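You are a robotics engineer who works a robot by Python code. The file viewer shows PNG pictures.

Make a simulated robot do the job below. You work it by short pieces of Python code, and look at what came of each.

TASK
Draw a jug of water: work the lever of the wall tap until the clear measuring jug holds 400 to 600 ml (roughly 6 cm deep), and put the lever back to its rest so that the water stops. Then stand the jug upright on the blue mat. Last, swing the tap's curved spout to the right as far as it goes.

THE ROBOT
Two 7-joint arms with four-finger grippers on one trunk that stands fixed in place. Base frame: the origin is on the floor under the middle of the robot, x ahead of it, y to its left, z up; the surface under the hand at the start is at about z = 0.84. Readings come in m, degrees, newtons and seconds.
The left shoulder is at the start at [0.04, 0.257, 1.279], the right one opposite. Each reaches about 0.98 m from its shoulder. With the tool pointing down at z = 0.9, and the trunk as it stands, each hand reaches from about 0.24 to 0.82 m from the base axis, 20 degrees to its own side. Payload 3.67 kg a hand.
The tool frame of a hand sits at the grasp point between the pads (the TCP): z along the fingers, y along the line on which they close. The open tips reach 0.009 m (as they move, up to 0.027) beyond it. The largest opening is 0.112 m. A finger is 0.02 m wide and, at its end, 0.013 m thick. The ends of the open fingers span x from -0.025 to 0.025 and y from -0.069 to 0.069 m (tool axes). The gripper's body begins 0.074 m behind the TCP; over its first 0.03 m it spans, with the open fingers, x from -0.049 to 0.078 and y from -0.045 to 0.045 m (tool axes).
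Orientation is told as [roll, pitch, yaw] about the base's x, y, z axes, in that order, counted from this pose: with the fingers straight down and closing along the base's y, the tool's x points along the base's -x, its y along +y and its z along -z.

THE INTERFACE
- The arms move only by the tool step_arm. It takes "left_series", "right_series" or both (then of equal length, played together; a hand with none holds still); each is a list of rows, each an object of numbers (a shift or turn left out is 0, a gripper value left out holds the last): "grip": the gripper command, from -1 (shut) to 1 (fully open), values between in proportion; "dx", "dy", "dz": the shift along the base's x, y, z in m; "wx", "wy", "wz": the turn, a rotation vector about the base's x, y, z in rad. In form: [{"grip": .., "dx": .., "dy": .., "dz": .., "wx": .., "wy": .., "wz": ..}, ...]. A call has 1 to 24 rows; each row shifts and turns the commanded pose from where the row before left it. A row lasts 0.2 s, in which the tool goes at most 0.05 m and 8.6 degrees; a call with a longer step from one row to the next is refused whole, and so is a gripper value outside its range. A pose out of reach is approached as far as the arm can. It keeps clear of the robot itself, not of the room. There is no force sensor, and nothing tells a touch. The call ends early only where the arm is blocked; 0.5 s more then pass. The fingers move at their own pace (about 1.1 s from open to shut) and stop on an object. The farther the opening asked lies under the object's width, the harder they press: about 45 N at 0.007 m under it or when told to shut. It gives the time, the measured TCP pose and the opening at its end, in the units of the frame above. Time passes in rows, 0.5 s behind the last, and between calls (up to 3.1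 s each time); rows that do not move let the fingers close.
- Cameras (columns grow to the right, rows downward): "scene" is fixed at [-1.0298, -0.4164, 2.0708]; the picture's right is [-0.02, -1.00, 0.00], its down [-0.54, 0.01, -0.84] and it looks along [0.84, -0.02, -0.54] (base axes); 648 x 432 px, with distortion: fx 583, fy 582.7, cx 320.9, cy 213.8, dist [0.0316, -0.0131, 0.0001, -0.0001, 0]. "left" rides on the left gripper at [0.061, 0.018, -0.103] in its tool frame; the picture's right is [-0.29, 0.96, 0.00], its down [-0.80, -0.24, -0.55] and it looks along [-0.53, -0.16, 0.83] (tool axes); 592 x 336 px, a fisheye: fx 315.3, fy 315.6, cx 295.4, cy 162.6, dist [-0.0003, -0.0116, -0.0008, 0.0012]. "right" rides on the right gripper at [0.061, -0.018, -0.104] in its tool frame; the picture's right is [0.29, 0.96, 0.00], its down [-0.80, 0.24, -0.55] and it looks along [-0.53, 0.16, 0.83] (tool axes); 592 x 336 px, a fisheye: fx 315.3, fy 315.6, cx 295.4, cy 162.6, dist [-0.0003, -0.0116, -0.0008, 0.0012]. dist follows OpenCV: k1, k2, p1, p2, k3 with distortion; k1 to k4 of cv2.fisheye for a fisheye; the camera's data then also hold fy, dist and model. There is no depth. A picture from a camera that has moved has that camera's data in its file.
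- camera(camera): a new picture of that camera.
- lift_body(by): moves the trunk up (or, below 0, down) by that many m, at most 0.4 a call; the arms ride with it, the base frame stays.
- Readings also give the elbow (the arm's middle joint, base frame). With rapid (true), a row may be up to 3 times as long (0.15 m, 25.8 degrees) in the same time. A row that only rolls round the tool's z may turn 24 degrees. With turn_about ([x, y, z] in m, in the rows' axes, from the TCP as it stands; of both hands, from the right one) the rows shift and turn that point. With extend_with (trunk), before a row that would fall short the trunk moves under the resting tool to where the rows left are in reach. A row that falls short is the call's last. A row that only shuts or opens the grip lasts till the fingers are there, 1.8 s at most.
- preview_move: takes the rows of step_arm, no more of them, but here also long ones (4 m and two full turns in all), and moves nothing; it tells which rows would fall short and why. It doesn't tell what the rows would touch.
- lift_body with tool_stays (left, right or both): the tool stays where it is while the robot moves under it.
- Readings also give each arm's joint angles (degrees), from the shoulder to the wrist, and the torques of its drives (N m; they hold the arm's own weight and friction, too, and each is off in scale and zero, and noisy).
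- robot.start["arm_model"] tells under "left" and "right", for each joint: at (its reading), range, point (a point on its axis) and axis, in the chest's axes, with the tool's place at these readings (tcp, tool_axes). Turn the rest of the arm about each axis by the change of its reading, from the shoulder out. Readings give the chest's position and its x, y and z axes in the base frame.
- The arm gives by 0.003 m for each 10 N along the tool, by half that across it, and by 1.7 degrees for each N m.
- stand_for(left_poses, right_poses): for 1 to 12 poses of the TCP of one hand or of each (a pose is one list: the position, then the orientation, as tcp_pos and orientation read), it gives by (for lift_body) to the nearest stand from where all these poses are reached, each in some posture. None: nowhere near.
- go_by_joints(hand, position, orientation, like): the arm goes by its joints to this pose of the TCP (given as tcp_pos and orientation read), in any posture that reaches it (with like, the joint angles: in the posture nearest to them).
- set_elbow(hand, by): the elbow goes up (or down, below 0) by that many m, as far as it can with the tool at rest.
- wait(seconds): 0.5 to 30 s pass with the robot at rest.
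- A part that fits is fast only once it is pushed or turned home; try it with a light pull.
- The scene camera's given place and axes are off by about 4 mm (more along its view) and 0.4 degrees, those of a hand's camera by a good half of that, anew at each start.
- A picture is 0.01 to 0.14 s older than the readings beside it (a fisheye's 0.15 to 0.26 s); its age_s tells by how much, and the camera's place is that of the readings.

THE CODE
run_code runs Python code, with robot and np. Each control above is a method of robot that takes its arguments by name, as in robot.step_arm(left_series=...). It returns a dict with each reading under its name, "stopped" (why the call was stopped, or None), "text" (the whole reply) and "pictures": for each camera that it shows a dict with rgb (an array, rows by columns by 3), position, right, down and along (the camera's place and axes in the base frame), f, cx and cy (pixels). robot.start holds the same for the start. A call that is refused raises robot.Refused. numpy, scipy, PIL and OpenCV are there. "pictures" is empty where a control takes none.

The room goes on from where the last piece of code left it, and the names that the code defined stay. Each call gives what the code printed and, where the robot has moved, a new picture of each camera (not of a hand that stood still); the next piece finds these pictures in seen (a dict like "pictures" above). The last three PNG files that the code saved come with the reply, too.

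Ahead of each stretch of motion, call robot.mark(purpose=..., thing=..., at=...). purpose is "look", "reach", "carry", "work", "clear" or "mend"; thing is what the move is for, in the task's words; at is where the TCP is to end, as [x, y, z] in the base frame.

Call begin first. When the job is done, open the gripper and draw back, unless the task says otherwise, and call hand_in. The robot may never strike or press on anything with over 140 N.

Request:
begin()

```text
The code runs in /workdir/runs/start0.
time: 0.0
left_tcp_pos: [0.4275, -0.0464, 1.3442]
left_orientation: [0.0, 0.1, 0.0]
left_opening: 0.1119
left_joint angles: [114.2, 16.4, -75.7, 92.9, -64.6, 108.5, -96.3]
left_joint torques: [19.44, 2.99, 11.22, -2.62, -0.09, -0.07, 0.07]
left_elbow: [0.3509, 0.3253, 1.4285]
right_tcp_pos: [0.3746, -0.5132, 1.384]
right_orientation: [0.1, 0.1, 0.0]
right_opening: 0.1119
right_joint angles: [20.0, 112.7, 11.4, 100.5, 119.7, -115.5, 15.6]
right_joint torques: [10.47, 17.08, 7.47, -4.22, -0.03, 0.04, 0.13]
right_elbow: [0.0203, -0.5781, 1.4227]
trunk travel left (down, up): [-0.4, 0.114]
chest position: [0.0047, -0.0031, 1.2793]
chest axes: [[1.0, 0.0002, -0.0035], [-0.0002, 1.0, 0.0021], [0.0035, -0.0021, 1.0]]
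at 0 s; pictures: scene, right, left
```

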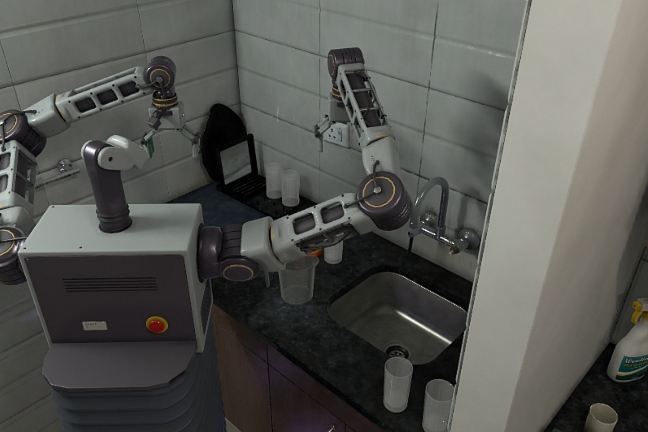

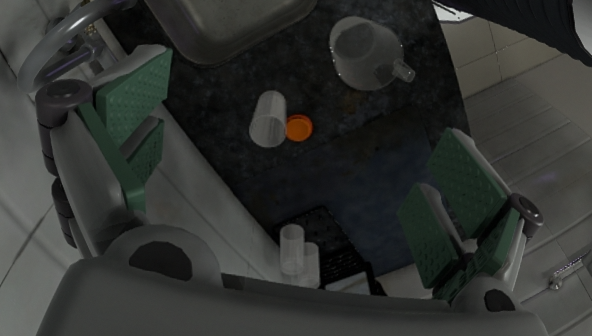

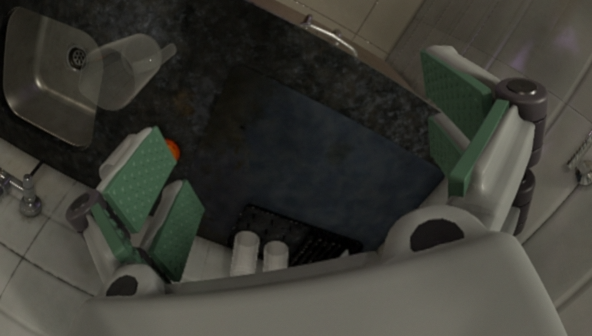

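```python
import cv2, json
from PIL import Image
print(robot.start.keys())
for k,v in robot.start['pictures'].items():
    print(k,{a:b for a,b in v.items() if a!='rgb'})
print(robot.start['arm_model'])
def save(img,name,scale=2,crop=None,gamma=1.0):
    a=img
    if crop: a=a[crop[1]:crop[3],crop[0]:crop[2]]
    a=((a/255.)**gamma*255).astype(np.uint8)
    a=cv2.resize(a,None,fx=scale,fy=scale,interpolation=cv2.INTER_CUBIC)
    Image.fromarray(a).save(name)
P0=robot.start['pictures']
save(P0['scene']['rgb'],'s.png',4,(250,140,520,432),0.7)
save(P0['right']['rgb'],'r.png',2.5,None,0.6)
save(P0['left']['rgb'],'l.png',2.5,None,0.6)
```

```text
dict_keys(['stopped', 'text', 'time', 'left_tcp_pos', 'left_orientation', 'left_opening', 'left_joint angles', 'left_joint torques', 'left_elbow', 'right_tcp_pos', 'right_orientation', 'right_opening', 'right_joint angles', 'right_joint torques', 'right_elbow', 'trunk travel left (down, up)', 'chest position', 'chest axes', 'pictures', 'arm_model'])
scene {'position': array([-1.0298, -0.4164,  2.0708]), 'right': array([-0.0229, -0.9997,  0.    ]), 'down': array([-0.5434,  0.0124, -0.8394]), 'along': array([ 0.8392, -0.0192, -0.5435]), 'f': 583.0, 'cx': 320.9, 'cy': 213.8, 'fy': 582.7, 'dist': array([ 0.0316, -0.0131,  0.0001, -0.0001,  0.    ]), 'model': 'radial', 'age_s': 0.094}
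right {'position': array([ 0.3152, -0.5328,  1.489 ]), 'right': array([-0.2899,  0.957 ,  0.0019]), 'down': array([0.7976, 0.2406, 0.5531]), 'along': array([ 0.5289,  0.1619, -0.8331]), 'f': 315.3, 'cx': 295.4, 'cy': 162.6, 'fy': 315.6, 'dist': array([-0.0003, -0.0116, -0.0008,  0.0012]), 'model': 'fisheye', 'age_s': 0.193}
left {'position': array([ 0.3673, -0.0282,  1.4493]), 'right': array([2.872e-01, 9.579e-01, 7.000e-04]), 'down': array([ 0.7982, -0.2397,  0.5526]), 'along': array([ 0.5295, -0.1581, -0.8334]), 'f': 315.3, 'cx': 295.4, 'cy': 162.6, 'fy': 315.6, 'dist': array([-0.0003, -0.0116, -0.0008,  0.0012]), 'model': 'fisheye', 'age_s': 0.181}
{'left': {'at': [114.15, 16.38, -75.65, 92.9, -64.58, 108.46, -96.28], 'range': [[-66.0, 170.0], [-23.0, 147.0], [-147.0, 147.0], [2.0, 144.0], [-164.0, 164.0], [-115.0, 115.0], [-172.0, 172.0]], 'point': [[0.0355, 0.1838, 0.0007], [0.0355, 0.2593, 0.0005], [0.1277, 0.2891, 0.0421], [0.3475, 0.3287, 0.1503], [0.389, 0.2159, 0.2045], [0.4168, -0.04, 0.2915], [0.4171, -0.0402, 0.2365]], 'axis': [[0.0, -1.0, 0.0021], [-0.4123, 0.0019, 0.911], [-0.874, -0.2829, -0.395], [0.4631, -0.2395, -0.8533], [-0.1023, 0.9419, -0.3199], [0.9939, 0.1099, 0.0056], [-0.0059, 0.0028, 1.0]], 'slides': [False, False, False, False, False, False, False], 'tcp': [0.4181, -0.0406, 0.07], 'tool_axes': [[-1.0, -0.0006, -0.0059], [-0.0006, 1.0, -0.0028], [0.0059, -0.0028, -1.0]]}, 'right': {'at': [19.99, 112.68, 11.43, 100.48, 119.72, -115.51, 15.56], 'range': [[-66.0, 170.0], [-23.0, 147.0], [-147.0, 147.0], [2.0, 144.0], [-164.0, 164.0], [-115.0, 115.0], [-172.0, 172.0]], 'point': [[0.0355, -0.1783, 0.0014], [0.0355, -0.2538, 0.0016], [0.0215, -0.351, 0.0399], [0.0164, -0.5753, 0.1459], [0.128, -0.573, 0.2161], [0.3635, -0.5068, 0.3344], [0.3638, -0.5069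, 0.2794]], 'axis': [[0.0, -1.0, 0.0021], [-0.9385, -0.0007, -0.3452], [-0.1331, -0.9219, 0.3638], [-0.4982, 0.3796, 0.7796], [0.8667, 0.2439, 0.4351], [0.2687, -0.9632, 0.0047], [0.006, -0.0032, -1.0]], 'slides': [False, False, False, False, False, False, False], 'tcp': [0.3648, -0.5075, 0.1129], 'tool_axes': [[-1.0, -0.0004, -0.006], [-0.0004, 1.0, -0.0032], [0.006, -0.0032, -1.0]]}}
at 0 s; pictures: s.png, r.png, l.png
```

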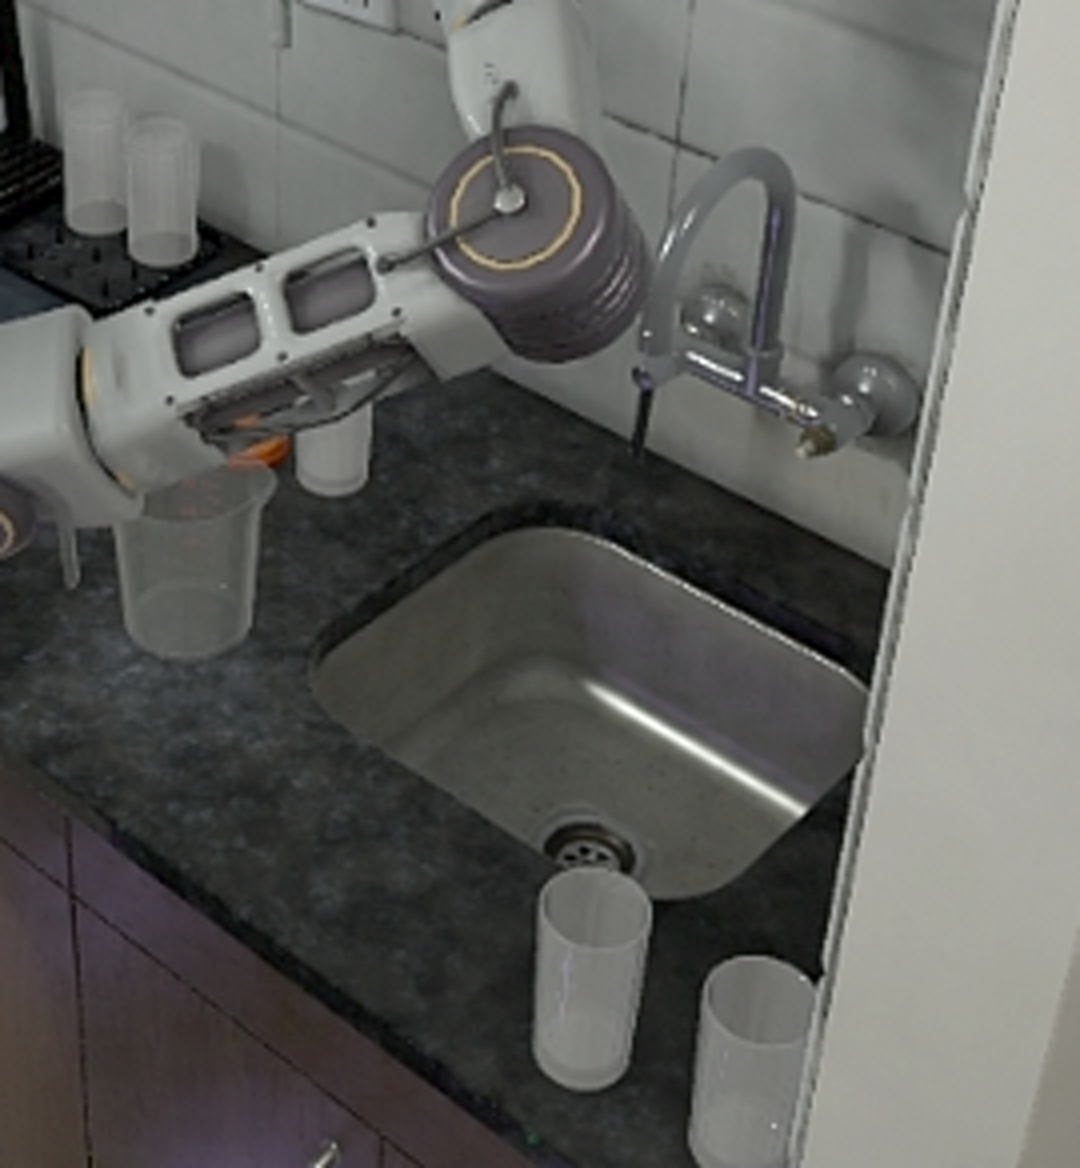

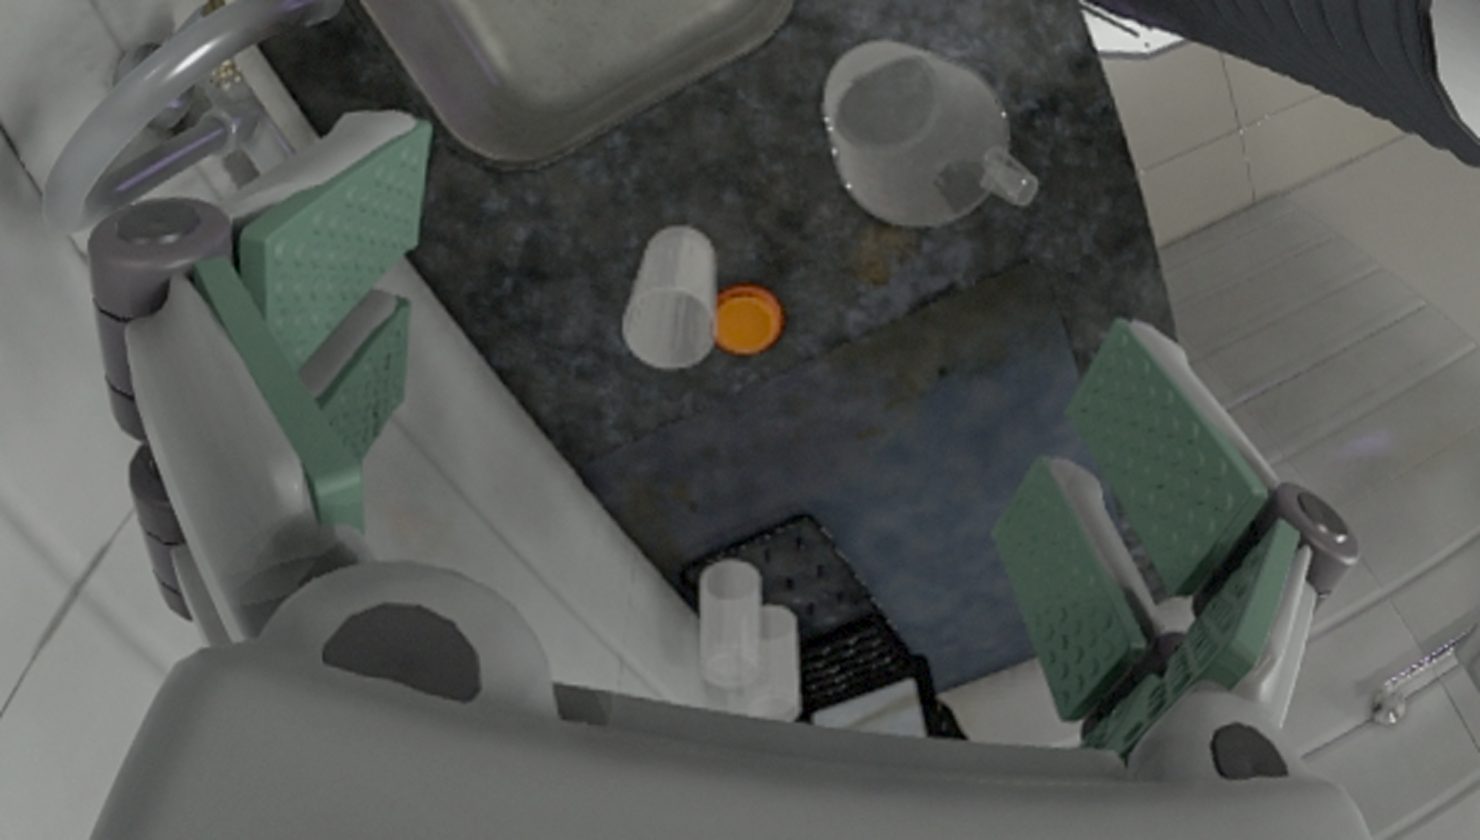

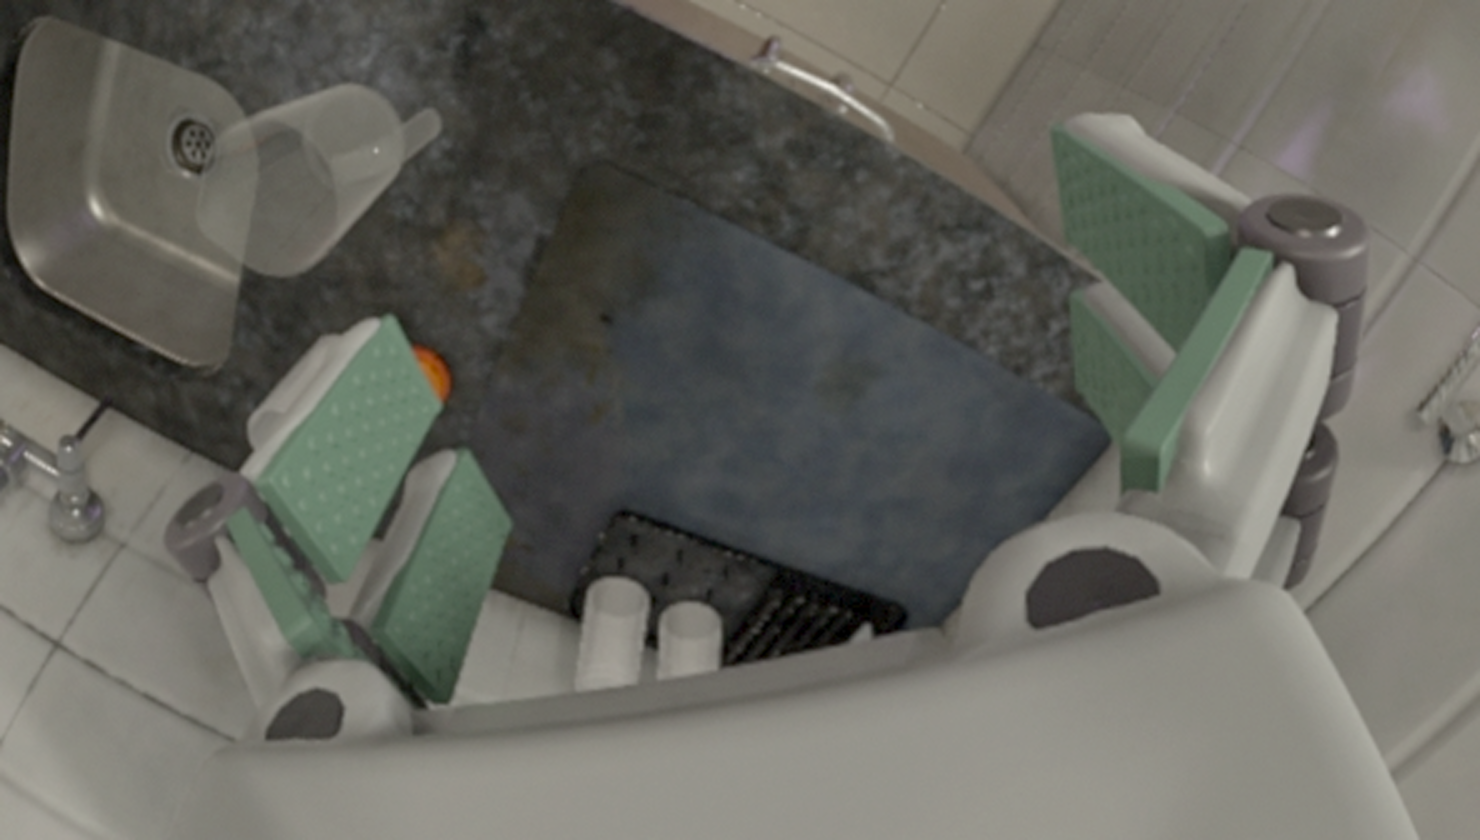

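```python
from scipy.spatial.transform import Rotation as Rot
np.set_printoptions(precision=4,suppress=True,linewidth=160)
def Kof(c): return np.array([[c['f'],0,c['cx']],[0,c.get('fy',c['f']),c['cy']],[0,0,1.]])
def Rof(c): return np.array([c['right'],c['down'],c['along']],float)
def ray(c,u,v):
    p=np.array([[[u,v]]],float)
    if c['model']=='fisheye':
        x=(u-c['cx'])/c['f']; y=(v-c['cy'])/c['fy']; td=np.hypot(x,y); k=c['dist']; t=td
        for _ in range(20):
            t=t-(t*(1+k[0]*t**2+k[1]*t**4+k[2]*t**6+k[3]*t**8)-td)/(1+3*k[0]*t**2+5*k[1]*t**4+7*k[2]*t**6+9*k[3]*t**8)
        d=np.array([np.sin(t)*x/max(td,1e-9),np.sin(t)*y/max(td,1e-9),np.cos(t)])
    else:
        q=cv2.undistortPoints(p,Kof(c),np.array(c['dist'],float))[0,0]; d=np.array([q[0],q[1],1.])
    d=Rof(c).T@d
    return np.array(c['position'],float),d/np.linalg.norm(d)
def proj(c,P):
    P=np.atleast_2d(np.array(P,float)); q=(P-c['position'])@Rof(c).T
    if c['model']=='fisheye':
        r=np.hypot(q[:,0],q[:,1]); t=np.arctan2(r,q[:,2]); k=c['dist']
        td=t*(1+k[0]*t**2+k[1]*t**4+k[2]*t**6+k[3]*t**8)
        s=td/np.maximum(r,1e-9)
        return np.c_[c['cx']+c['f']*q[:,0]*s,c['cy']+c['fy']*q[:,1]*s]
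    return cv2.projectPoints(q,np.zeros(3),np.zeros(3),Kof(c),np.array(c['dist'],float))[0][:,0]
def onz(c,u,v,z):
    o,d=ray(c,u,v); return o+d*(z-o[2])/d[2]
def tri(*obs):
    A=np.zeros((3,3));b=np.zeros(3);rs=[]
    for c,u,v in obs:
        o,d=ray(c,u,v);M=np.eye(3)-np.outer(d,d);A+=M;b+=M@o;rs.append((o,M))
    p=np.linalg.solve(A,b)
    return p,[round(float(np.linalg.norm(M@(p-o))),4) for o,M in rs]
S0,R0,L0=P0['scene'],P0['right'],P0['left']
def zoom(c,name,crop,scale=8,gamma=0.7,grid=10,pts=None,lines=None):
    a=c['rgb'][crop[1]:crop[3],crop[0]:crop[2]]
    a=((a/255.)**gamma*255).astype(np.uint8)
    a=np.ascontiguousarray(cv2.resize(a,None,fx=scale,fy=scale,interpolation=cv2.INTER_CUBIC))
    f=lambda u,v:(int(round((u-crop[0]+.5)*scale-.5)),int(round((v-crop[1]+.5)*scale-.5)))
    if grid:
        for u in range((crop[0]//grid+1)*grid,crop[2],grid):
            x,_=f(u,0); cv2.line(a,(x,0),(x,8),(255,255,0),1); cv2.putText(a,str(u),(x-12,20),0,0.4,(255,255,0),1)
        for v in range((crop[1]//grid+1)*grid,crop[3],grid):
            _,y=f(0,v); cv2.line(a,(0,y),(8,y),(255,255,0),1); cv2.putText(a,str(v),(10,y+4),0,0.4,(255,255,0),1)
        for u in range((crop[0]//grid+1)*grid,crop[2],grid):
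            for v in range((crop[1]//grid+1)*grid,crop[3],grid):
                cv2.circle(a,f(u,v),1,(255,255,0),-1)
    if pts is not None:
        for p in proj(c,pts): cv2.circle(a,f(*p),2,(255,0,0),-1)
    if lines is not None:
        for L in lines:
            q=np.array([f(*p) for p in proj(c,L)],np.int32); cv2.polylines(a,[q],False,(0,255,255),1,cv2.LINE_AA)
    Image.fromarray(a).save(name)
zoom(S0,'a.png',(395,165,495,275),10)
zoom(R0,'b.png',(0,0,150,130),8,0.6)
zoom(L0,'c.png',(0,130,100,240),8,0.7)
```

```text
at 0 s; pictures: a.png, b.png, c.png
```

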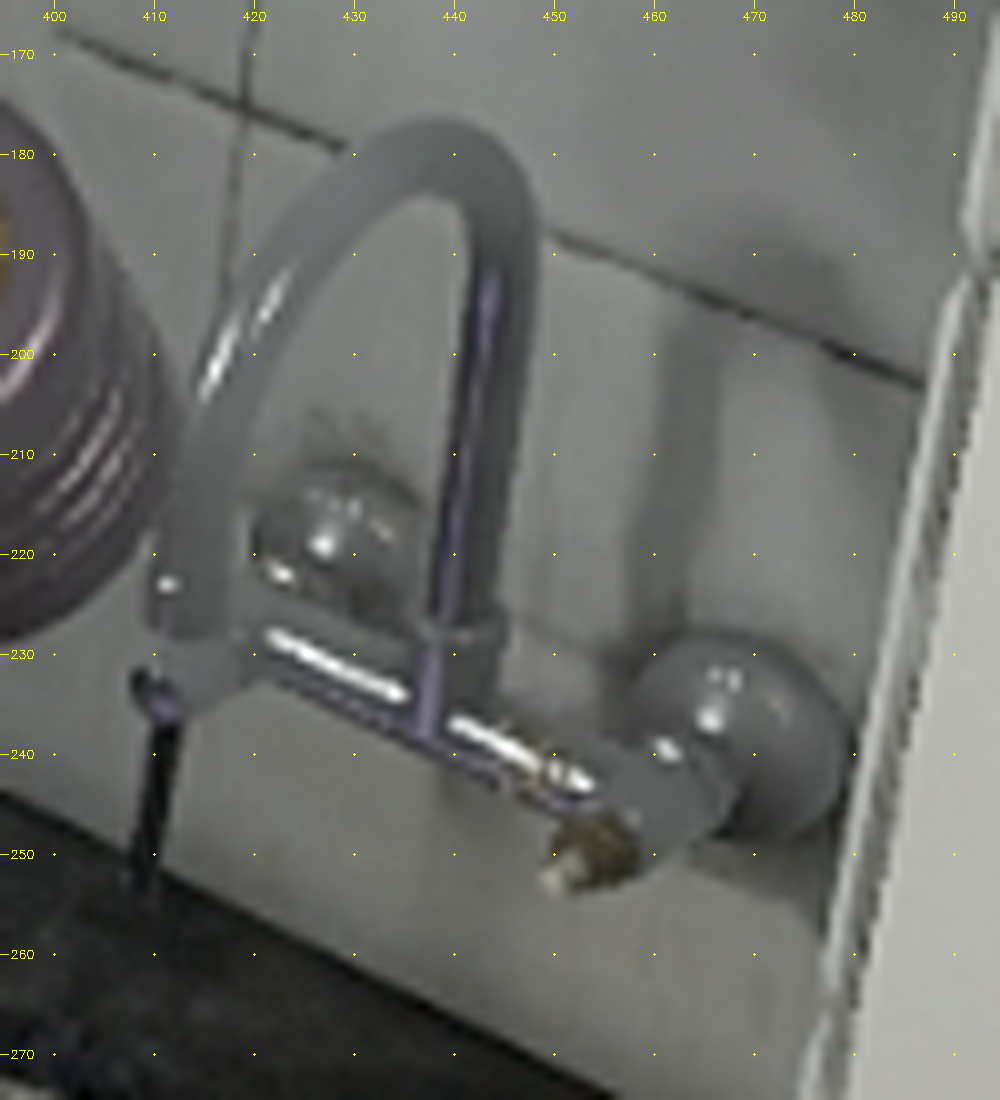

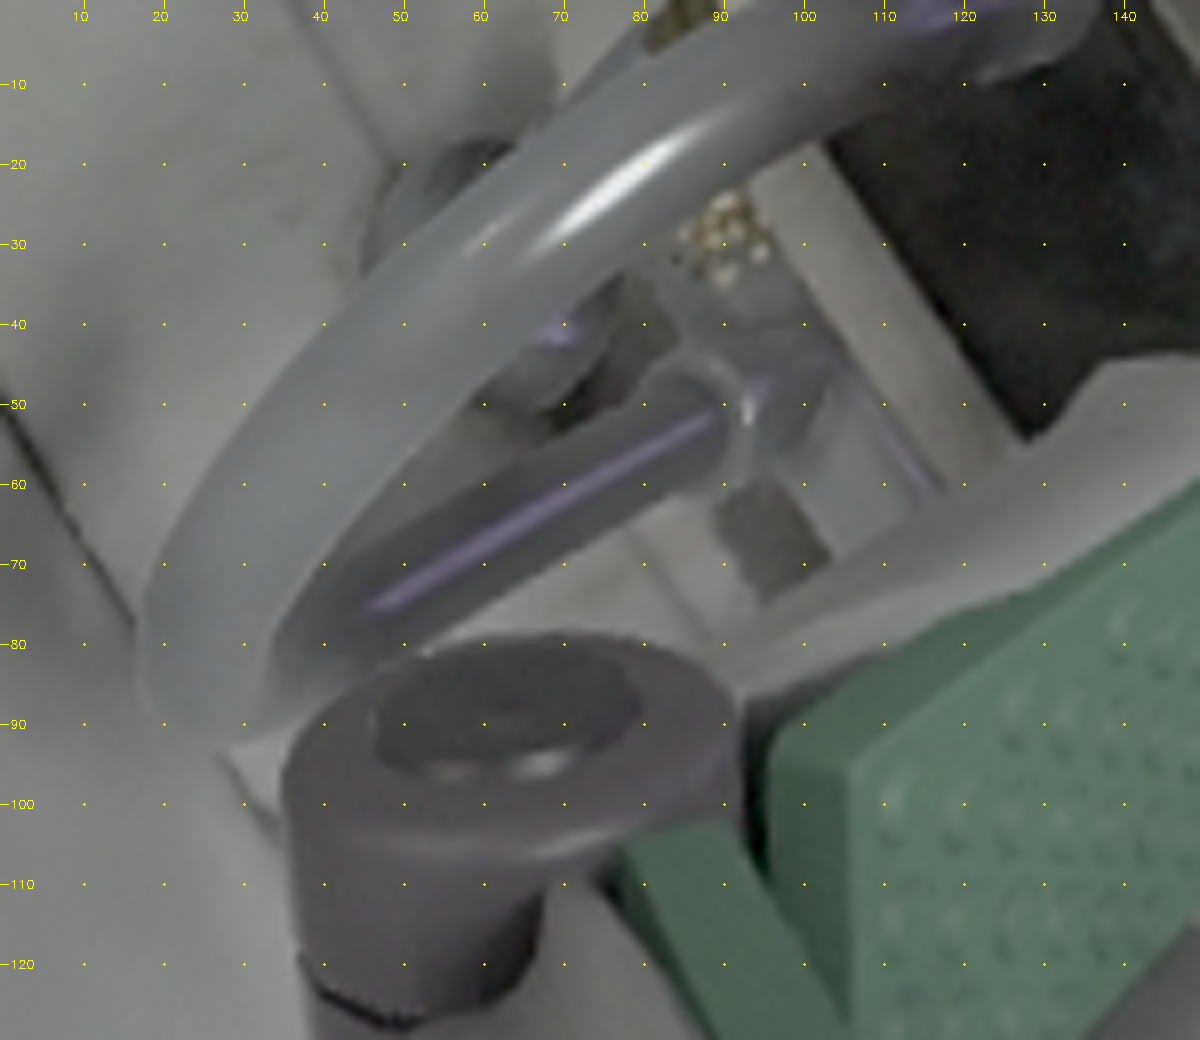

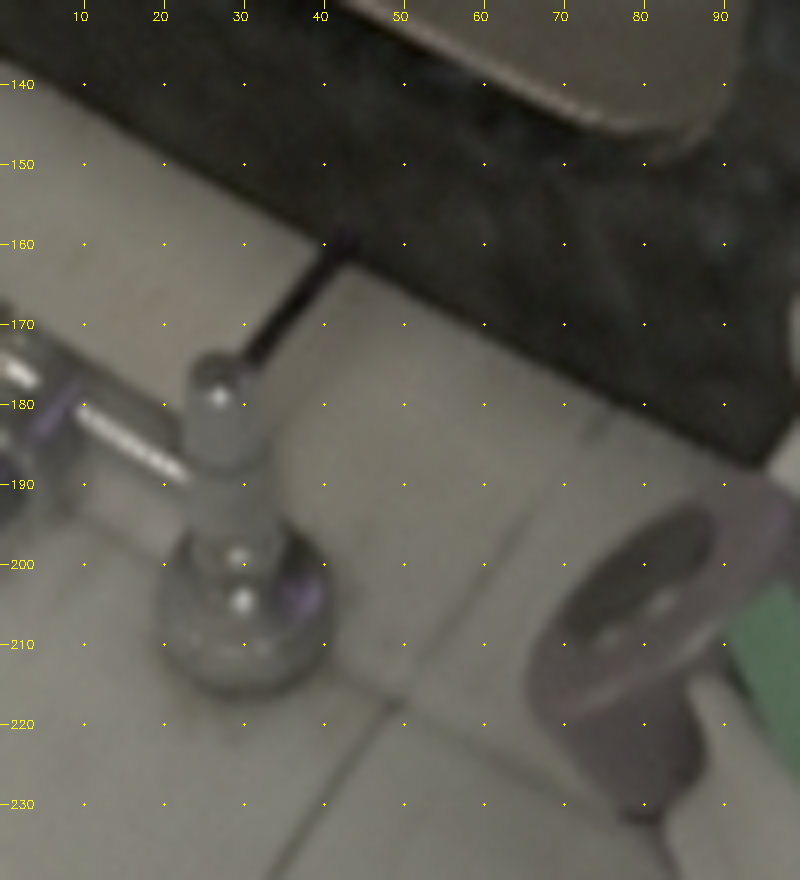

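```python
print('lever top',tri((S0,411.3,237.5),(L0,31,175)))
print('lever tip',tri((S0,408.5,254),(L0,43,160)))
print('valve end',tri((S0,410,234),(L0,27,177)))
print('flange L',tri((S0,429,219),(L0,30,206)))
print('spout base',tri((S0,440.5,228),(R0,87,52)))
print('spout tip',tri((S0,413,227),(R0,130,3)))
print('flange R',tri((S0,469,238),(R0,62,33)))
print('orange',tri((R0,299,128),(L0,170,151)))
zoom(S0,'a.png',(255,230,355,320),10)
zoom(R0,'b.png',(315,5,430,105),9,0.6)
zoom(L0,'c.png',(65,20,190,125),8,0.7)
```

```text
lever top (array([ 0.5087, -0.7458,  0.9826]), [0.0037, 0.0037])
lever tip (array([ 0.5031, -0.7419,  0.9223]), [0.0056, 0.0056])
valve end (array([ 0.5031, -0.7393,  1.0007]), [0.0039, 0.0039])
flange L (array([ 0.5784, -0.8125,  1.0055]), [0.0019, 0.0019])
spout base (array([ 0.4899, -0.8353,  1.0324]), [0.0069, 0.0069])
spout tip (array([ 0.3854, -0.7242,  1.1066]), [0.0047, 0.0047])
flange R (array([ 0.4741, -0.9238,  1.0016]), [0.0041, 0.0041])
orange (array([ 0.6381, -0.4253,  0.8328]), [0.0014, 0.0014])
at 0 s; pictures: a.png, b.png, c.png
```

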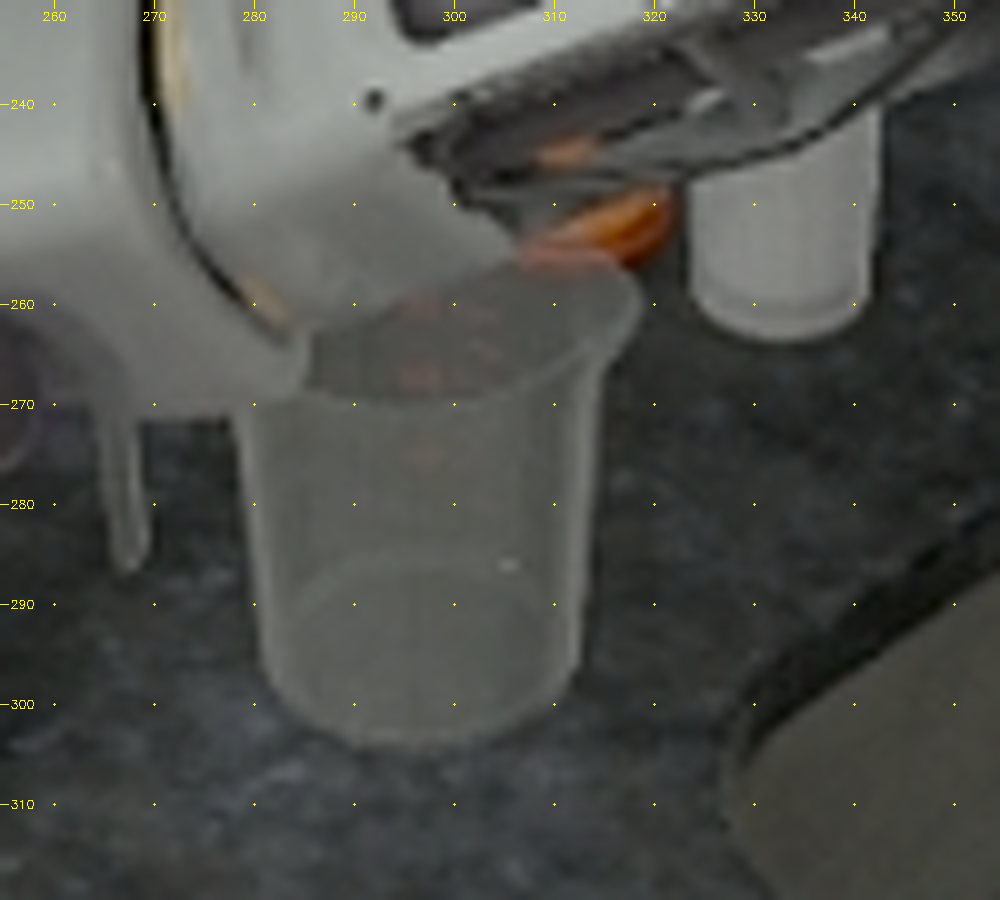

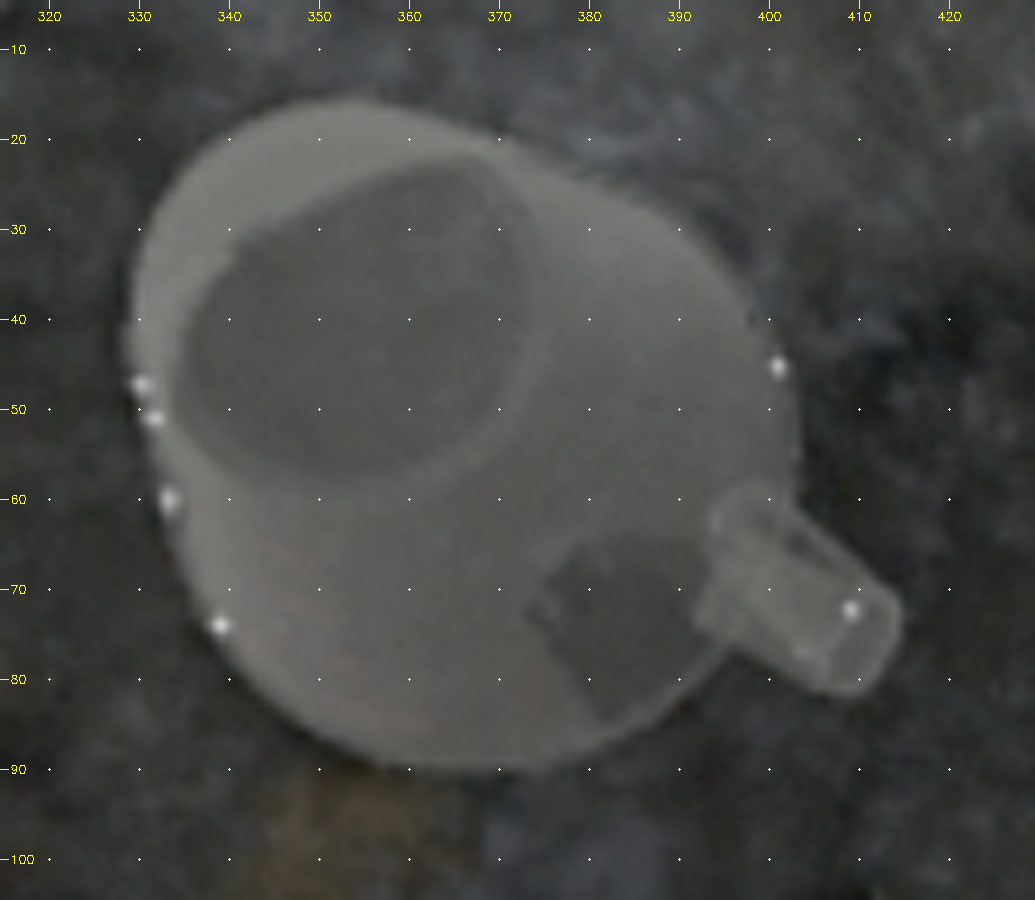

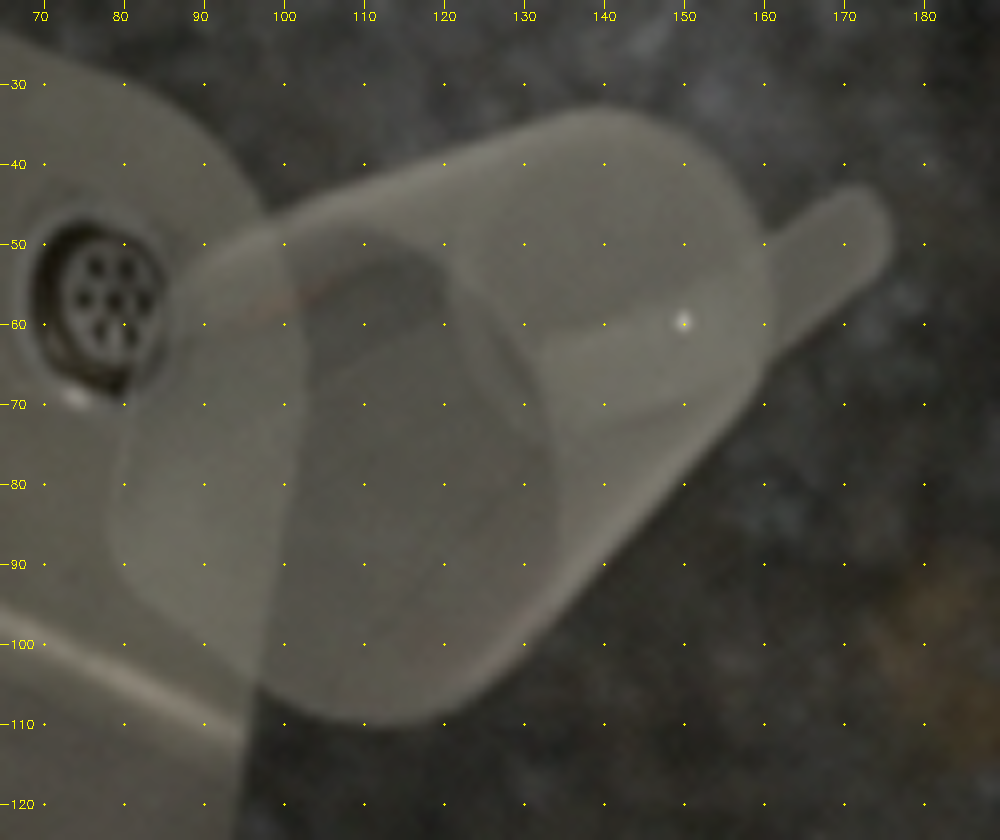

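```python
def ortho(c,z,name=None,xr=(-0.1,1.2),yr=(-1.2,0.4),res=0.0015,gamma=0.6):
    xs=np.arange(xr[1],xr[0],-res); ys=np.arange(yr[1],yr[0],-res)
    X,Y=np.meshgrid(xs,ys,indexing='ij')
    P=np.c_[X.ravel(),Y.ravel(),np.full(X.size,z)]
    uv=proj(c,P).astype(np.float32).reshape(X.shape+(2,))
    a=cv2.remap(c['rgb'],uv[...,0],uv[...,1],cv2.INTER_CUBIC)
    a=np.ascontiguousarray(((a/255.)**gamma*255).astype(np.uint8))
    for x in np.arange(np.ceil(xr[0]*10)/10,xr[1],0.1):
        r=int((xr[1]-x)/res); cv2.putText(a,'%.1f'%x,(0,r+4),0,0.4,(255,255,0),1)
        for y in np.arange(np.ceil(yr[0]*10)/10,yr[1],0.1):
            cc=int((yr[1]-y)/res); cv2.circle(a,(cc,r),1,(255,255,0),-1); cv2.putText(a,'%.1f'%y,(cc-12,12),0,0.4,(255,255,0),1)
    if name: Image.fromarray(a).save(name)
    return a
ortho(S0,0.84,'a.png');ortho(R0,0.84,'b.png');ortho(L0,0.84,'c.png');
```

```text
at 0 s; pictures: a.png, b.png, c.png
```

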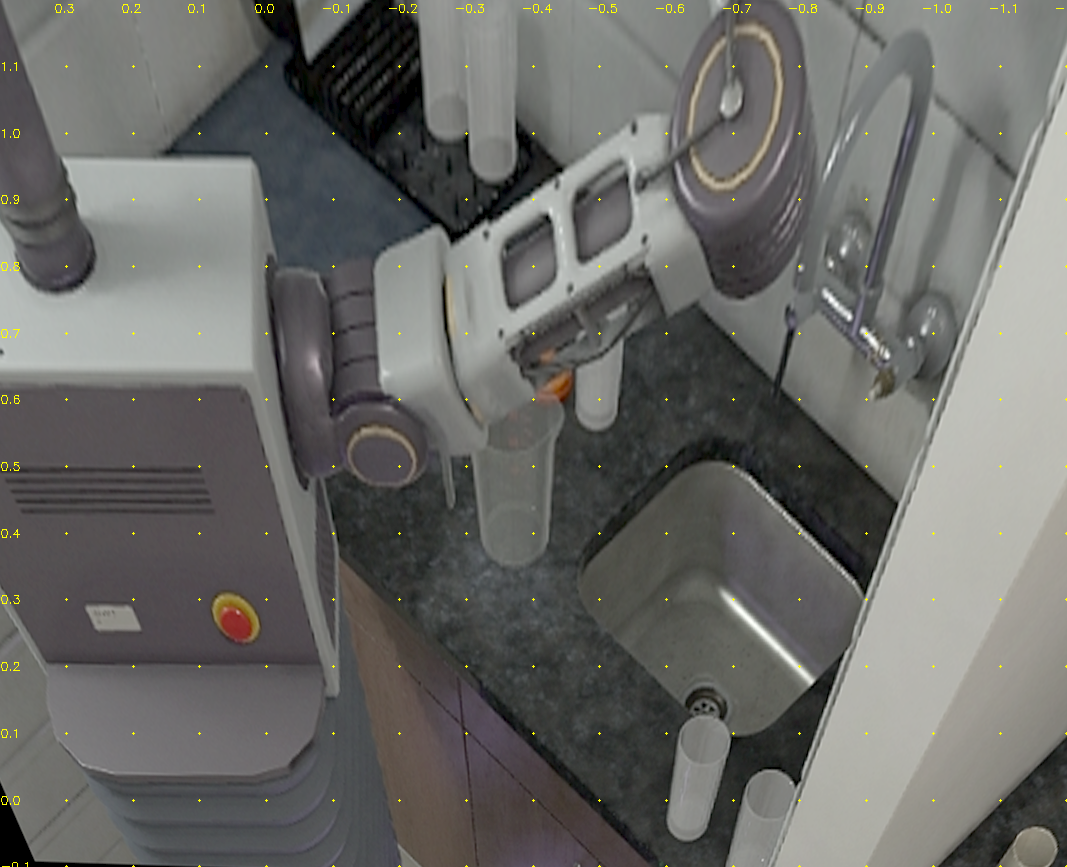

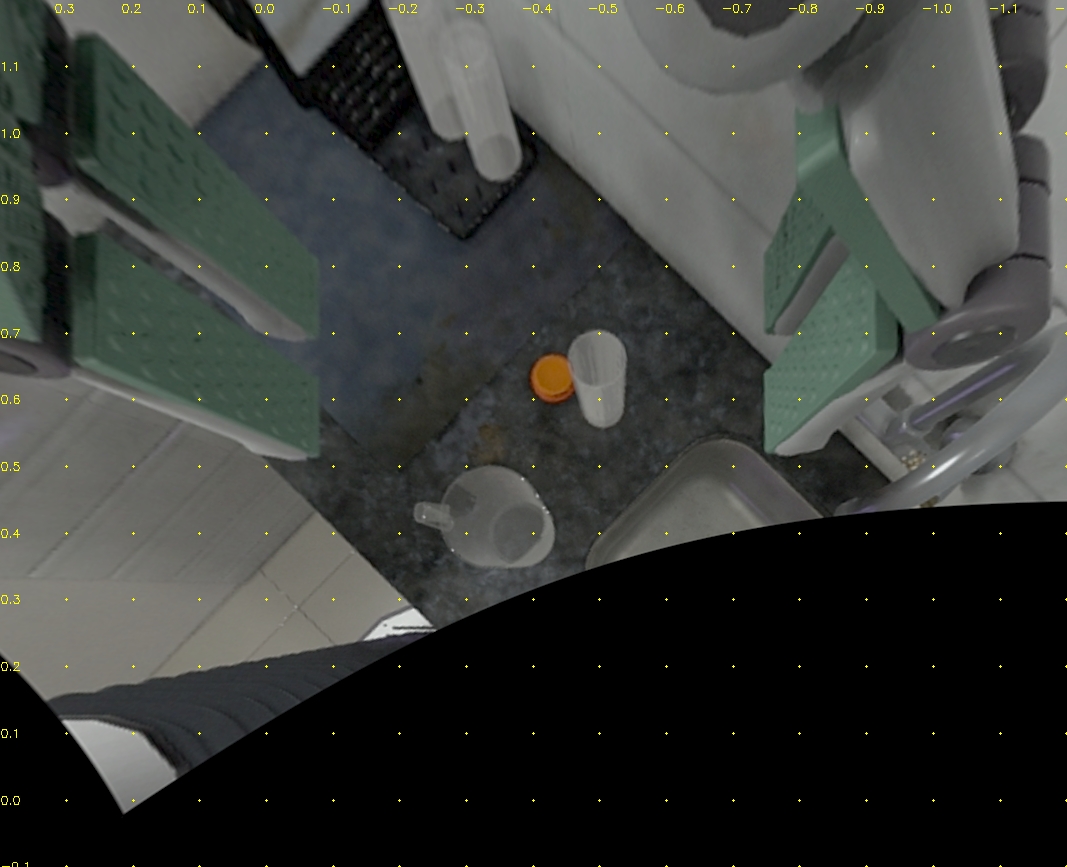

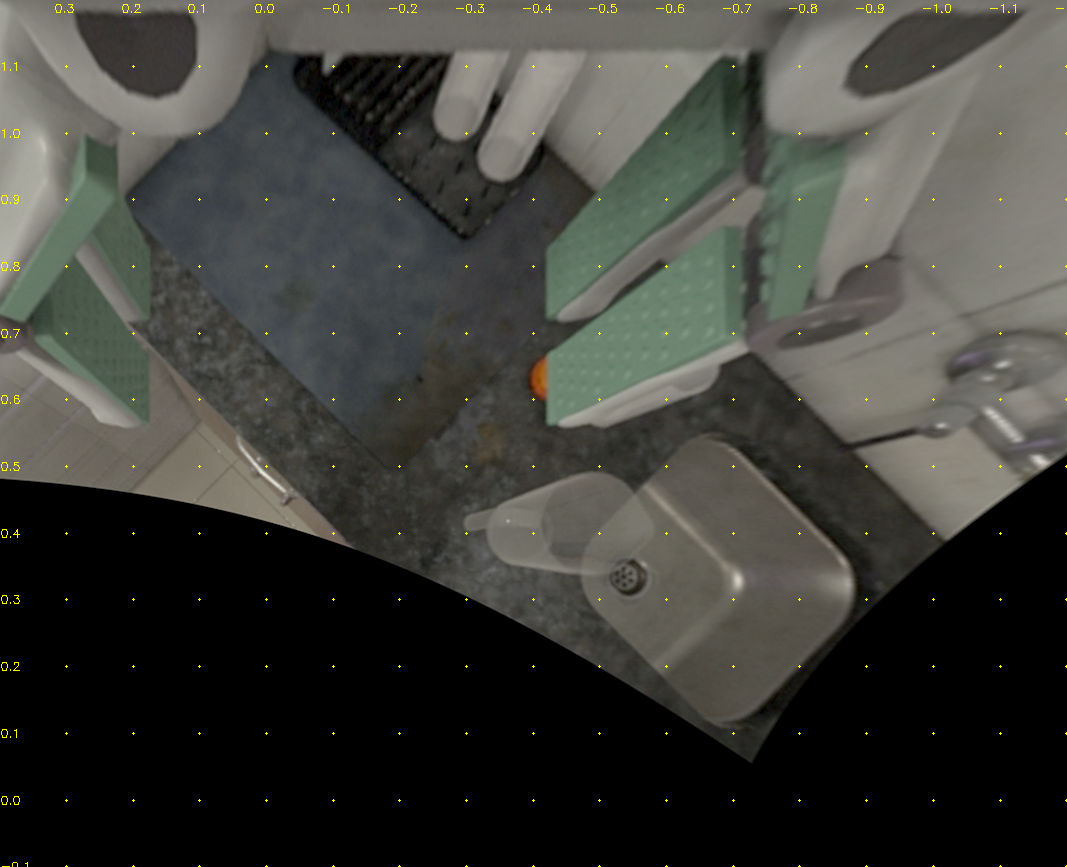

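```python
from scipy.optimize import least_squares
def circ(c,r,z,n=73):
    t=np.linspace(0,2*np.pi,n); return np.c_[c[0]+r*np.cos(t),c[1]+r*np.sin(t),np.full(n,z)]
obs_top=[(R0,[(403,53),(401,45),(395,34),(386,27),(339,74),(345,82),(355,88),(367,90),(380,88),(390,82)]),
 (L0,[(113,110),(122,107),(130,99),(134,88),(133,73),(128,61),(120,52),(108,48),(97,49),(100,107)]),
 (S0,[(286,269),(295,270),(305,268.5),(311,265)])]
obs_bot=[(R0,[(329,38),(333,26),(342,18),(353,15.5),(363,17.5)]),
 (L0,[(132,34.5),(141,33),(150,37),(157,45),(161,56),(160,65)]),
 (S0,[(281,295),(284,300),(290,303.3),(297,304),(304,303),(310,299.5),(312.5,295)])]
def res(p):
    r=[]
    for obs,rad,z in ((obs_top,p[2],p[3]),(obs_bot,p[4],0.84)):
        for c,pts in obs:
            for u,v in pts:
                q=onz(c,u,v,z); r.append(np.hypot(*(q[:2]-p[:2]))-rad)
    return r
s=least_squares(res,[0.4,-0.37,0.06,0.98,0.05]); print(s.x,np.round(s.fun,3))
jp=s.x
Ls=[circ(jp,jp[2],jp[3]),circ(jp,jp[4],0.84)]
zoom(S0,'a.png',(255,230,355,320),10,lines=Ls)
zoom(R0,'b.png',(315,5,430,105),9,0.6,lines=Ls)
zoom(L0,'c.png',(65,20,190,125),8,0.7,lines=Ls)
print('handle tip',tri((S0,267.5,286.5),(L0,174,45)))
print('handle top outer',onz(R0,412,77,jp[3]-0.005),onz(R0,396,66,jp[3]-0.005))
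print('drain',tri((S0,397.5,354),(L0,78,57)))
Rb=np.diag([-1.,1,-1])
def R_from(o): return Rot.from_euler('xyz',o,degrees=True).as_matrix()@Rb
def o_from(R): return Rot.from_matrix(R@Rb.T).as_euler('xyz',degrees=True)
def Rzx(z,x):
    z=np.array(z,float);z/=np.linalg.norm(z);x=np.array(x,float);x=x-z*(x@z);x/=np.linalg.norm(x);return np.c_[x,np.cross(z,x),z]
def Rh(az,down=0,roll=0):
    a,d=np.radians([az,down]); R=Rzx([np.cos(a)*np.cos(d),np.sin(a)*np.cos(d),-np.sin(d)],[np.cos(a)*np.sin(d),np.sin(a)*np.sin(d),np.cos(d)])
    return R@Rot.from_euler('z',roll,degrees=True).as_matrix()
def pose(p,R): return [float(v) for v in list(p)+list(o_from(R))]
for az in (-95,-85,-75,-65):
  for dn in (0,15):
    R=Rh(az,dn); a=np.radians(az)
    p=np.array([0.385,-0.724,1.02])-0.10*np.array([np.cos(a),np.sin(a),0])
    r=robot.stand_for(left_poses=[pose(p,R)]); print(az,dn,p,r['text'])
```

```text
[ 0.4019 -0.3782  0.0586  0.9843  0.0507] [ 0.001  0.     0.001  0.001 -0.001 -0.    -0.    -0.001 -0.    -0.001  0.003  0.001  0.    -0.001 -0.002 -0.002 -0.001 -0.004 -0.004  0.002  0.007  0.003
  0.    -0.003  0.002  0.003  0.003  0.003  0.002 -0.001 -0.001 -0.004 -0.004 -0.002 -0.001  0.006  0.004  0.003 -0.001 -0.002 -0.004 -0.006]
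handle tip (array([ 0.4081, -0.2816,  0.8681]), [0.0028, 0.0028])
handle top outer [ 0.4077 -0.2903  0.9793] [ 0.3998 -0.3266  0.9793]
drain (array([ 0.3227, -0.6993,  0.6443]), [0.0011, 0.0011])
code5:40: UserWarning: Gimbal lock detected. Setting third angle to zero since it is not possible to uniquely determine all angles.
  r=robot.stand_for(left_poses=[pose(p,R)]); print(az,dn,p,r['text'])
-95 0 [ 0.3937 -0.6244  1.02  ] by: None
-95 15 [ 0.3937 -0.6244  1.02  ] by: None
-85 0 [ 0.3763 -0.6244  1.02  ] by: None
-85 15 [ 0.3763 -0.6244  1.02  ] by: None
-75 0 [ 0.3591 -0.6274  1.02  ] by: None
-75 15 [ 0.3591 -0.6274  1.02  ] by: None
-65 0 [ 0.3427 -0.6334  1.02  ] by: None
-65 15 [ 0.3427 -0.6334  1.02  ] by: None
at 0 s; pictures: scene, a.png, b.png, c.png
```

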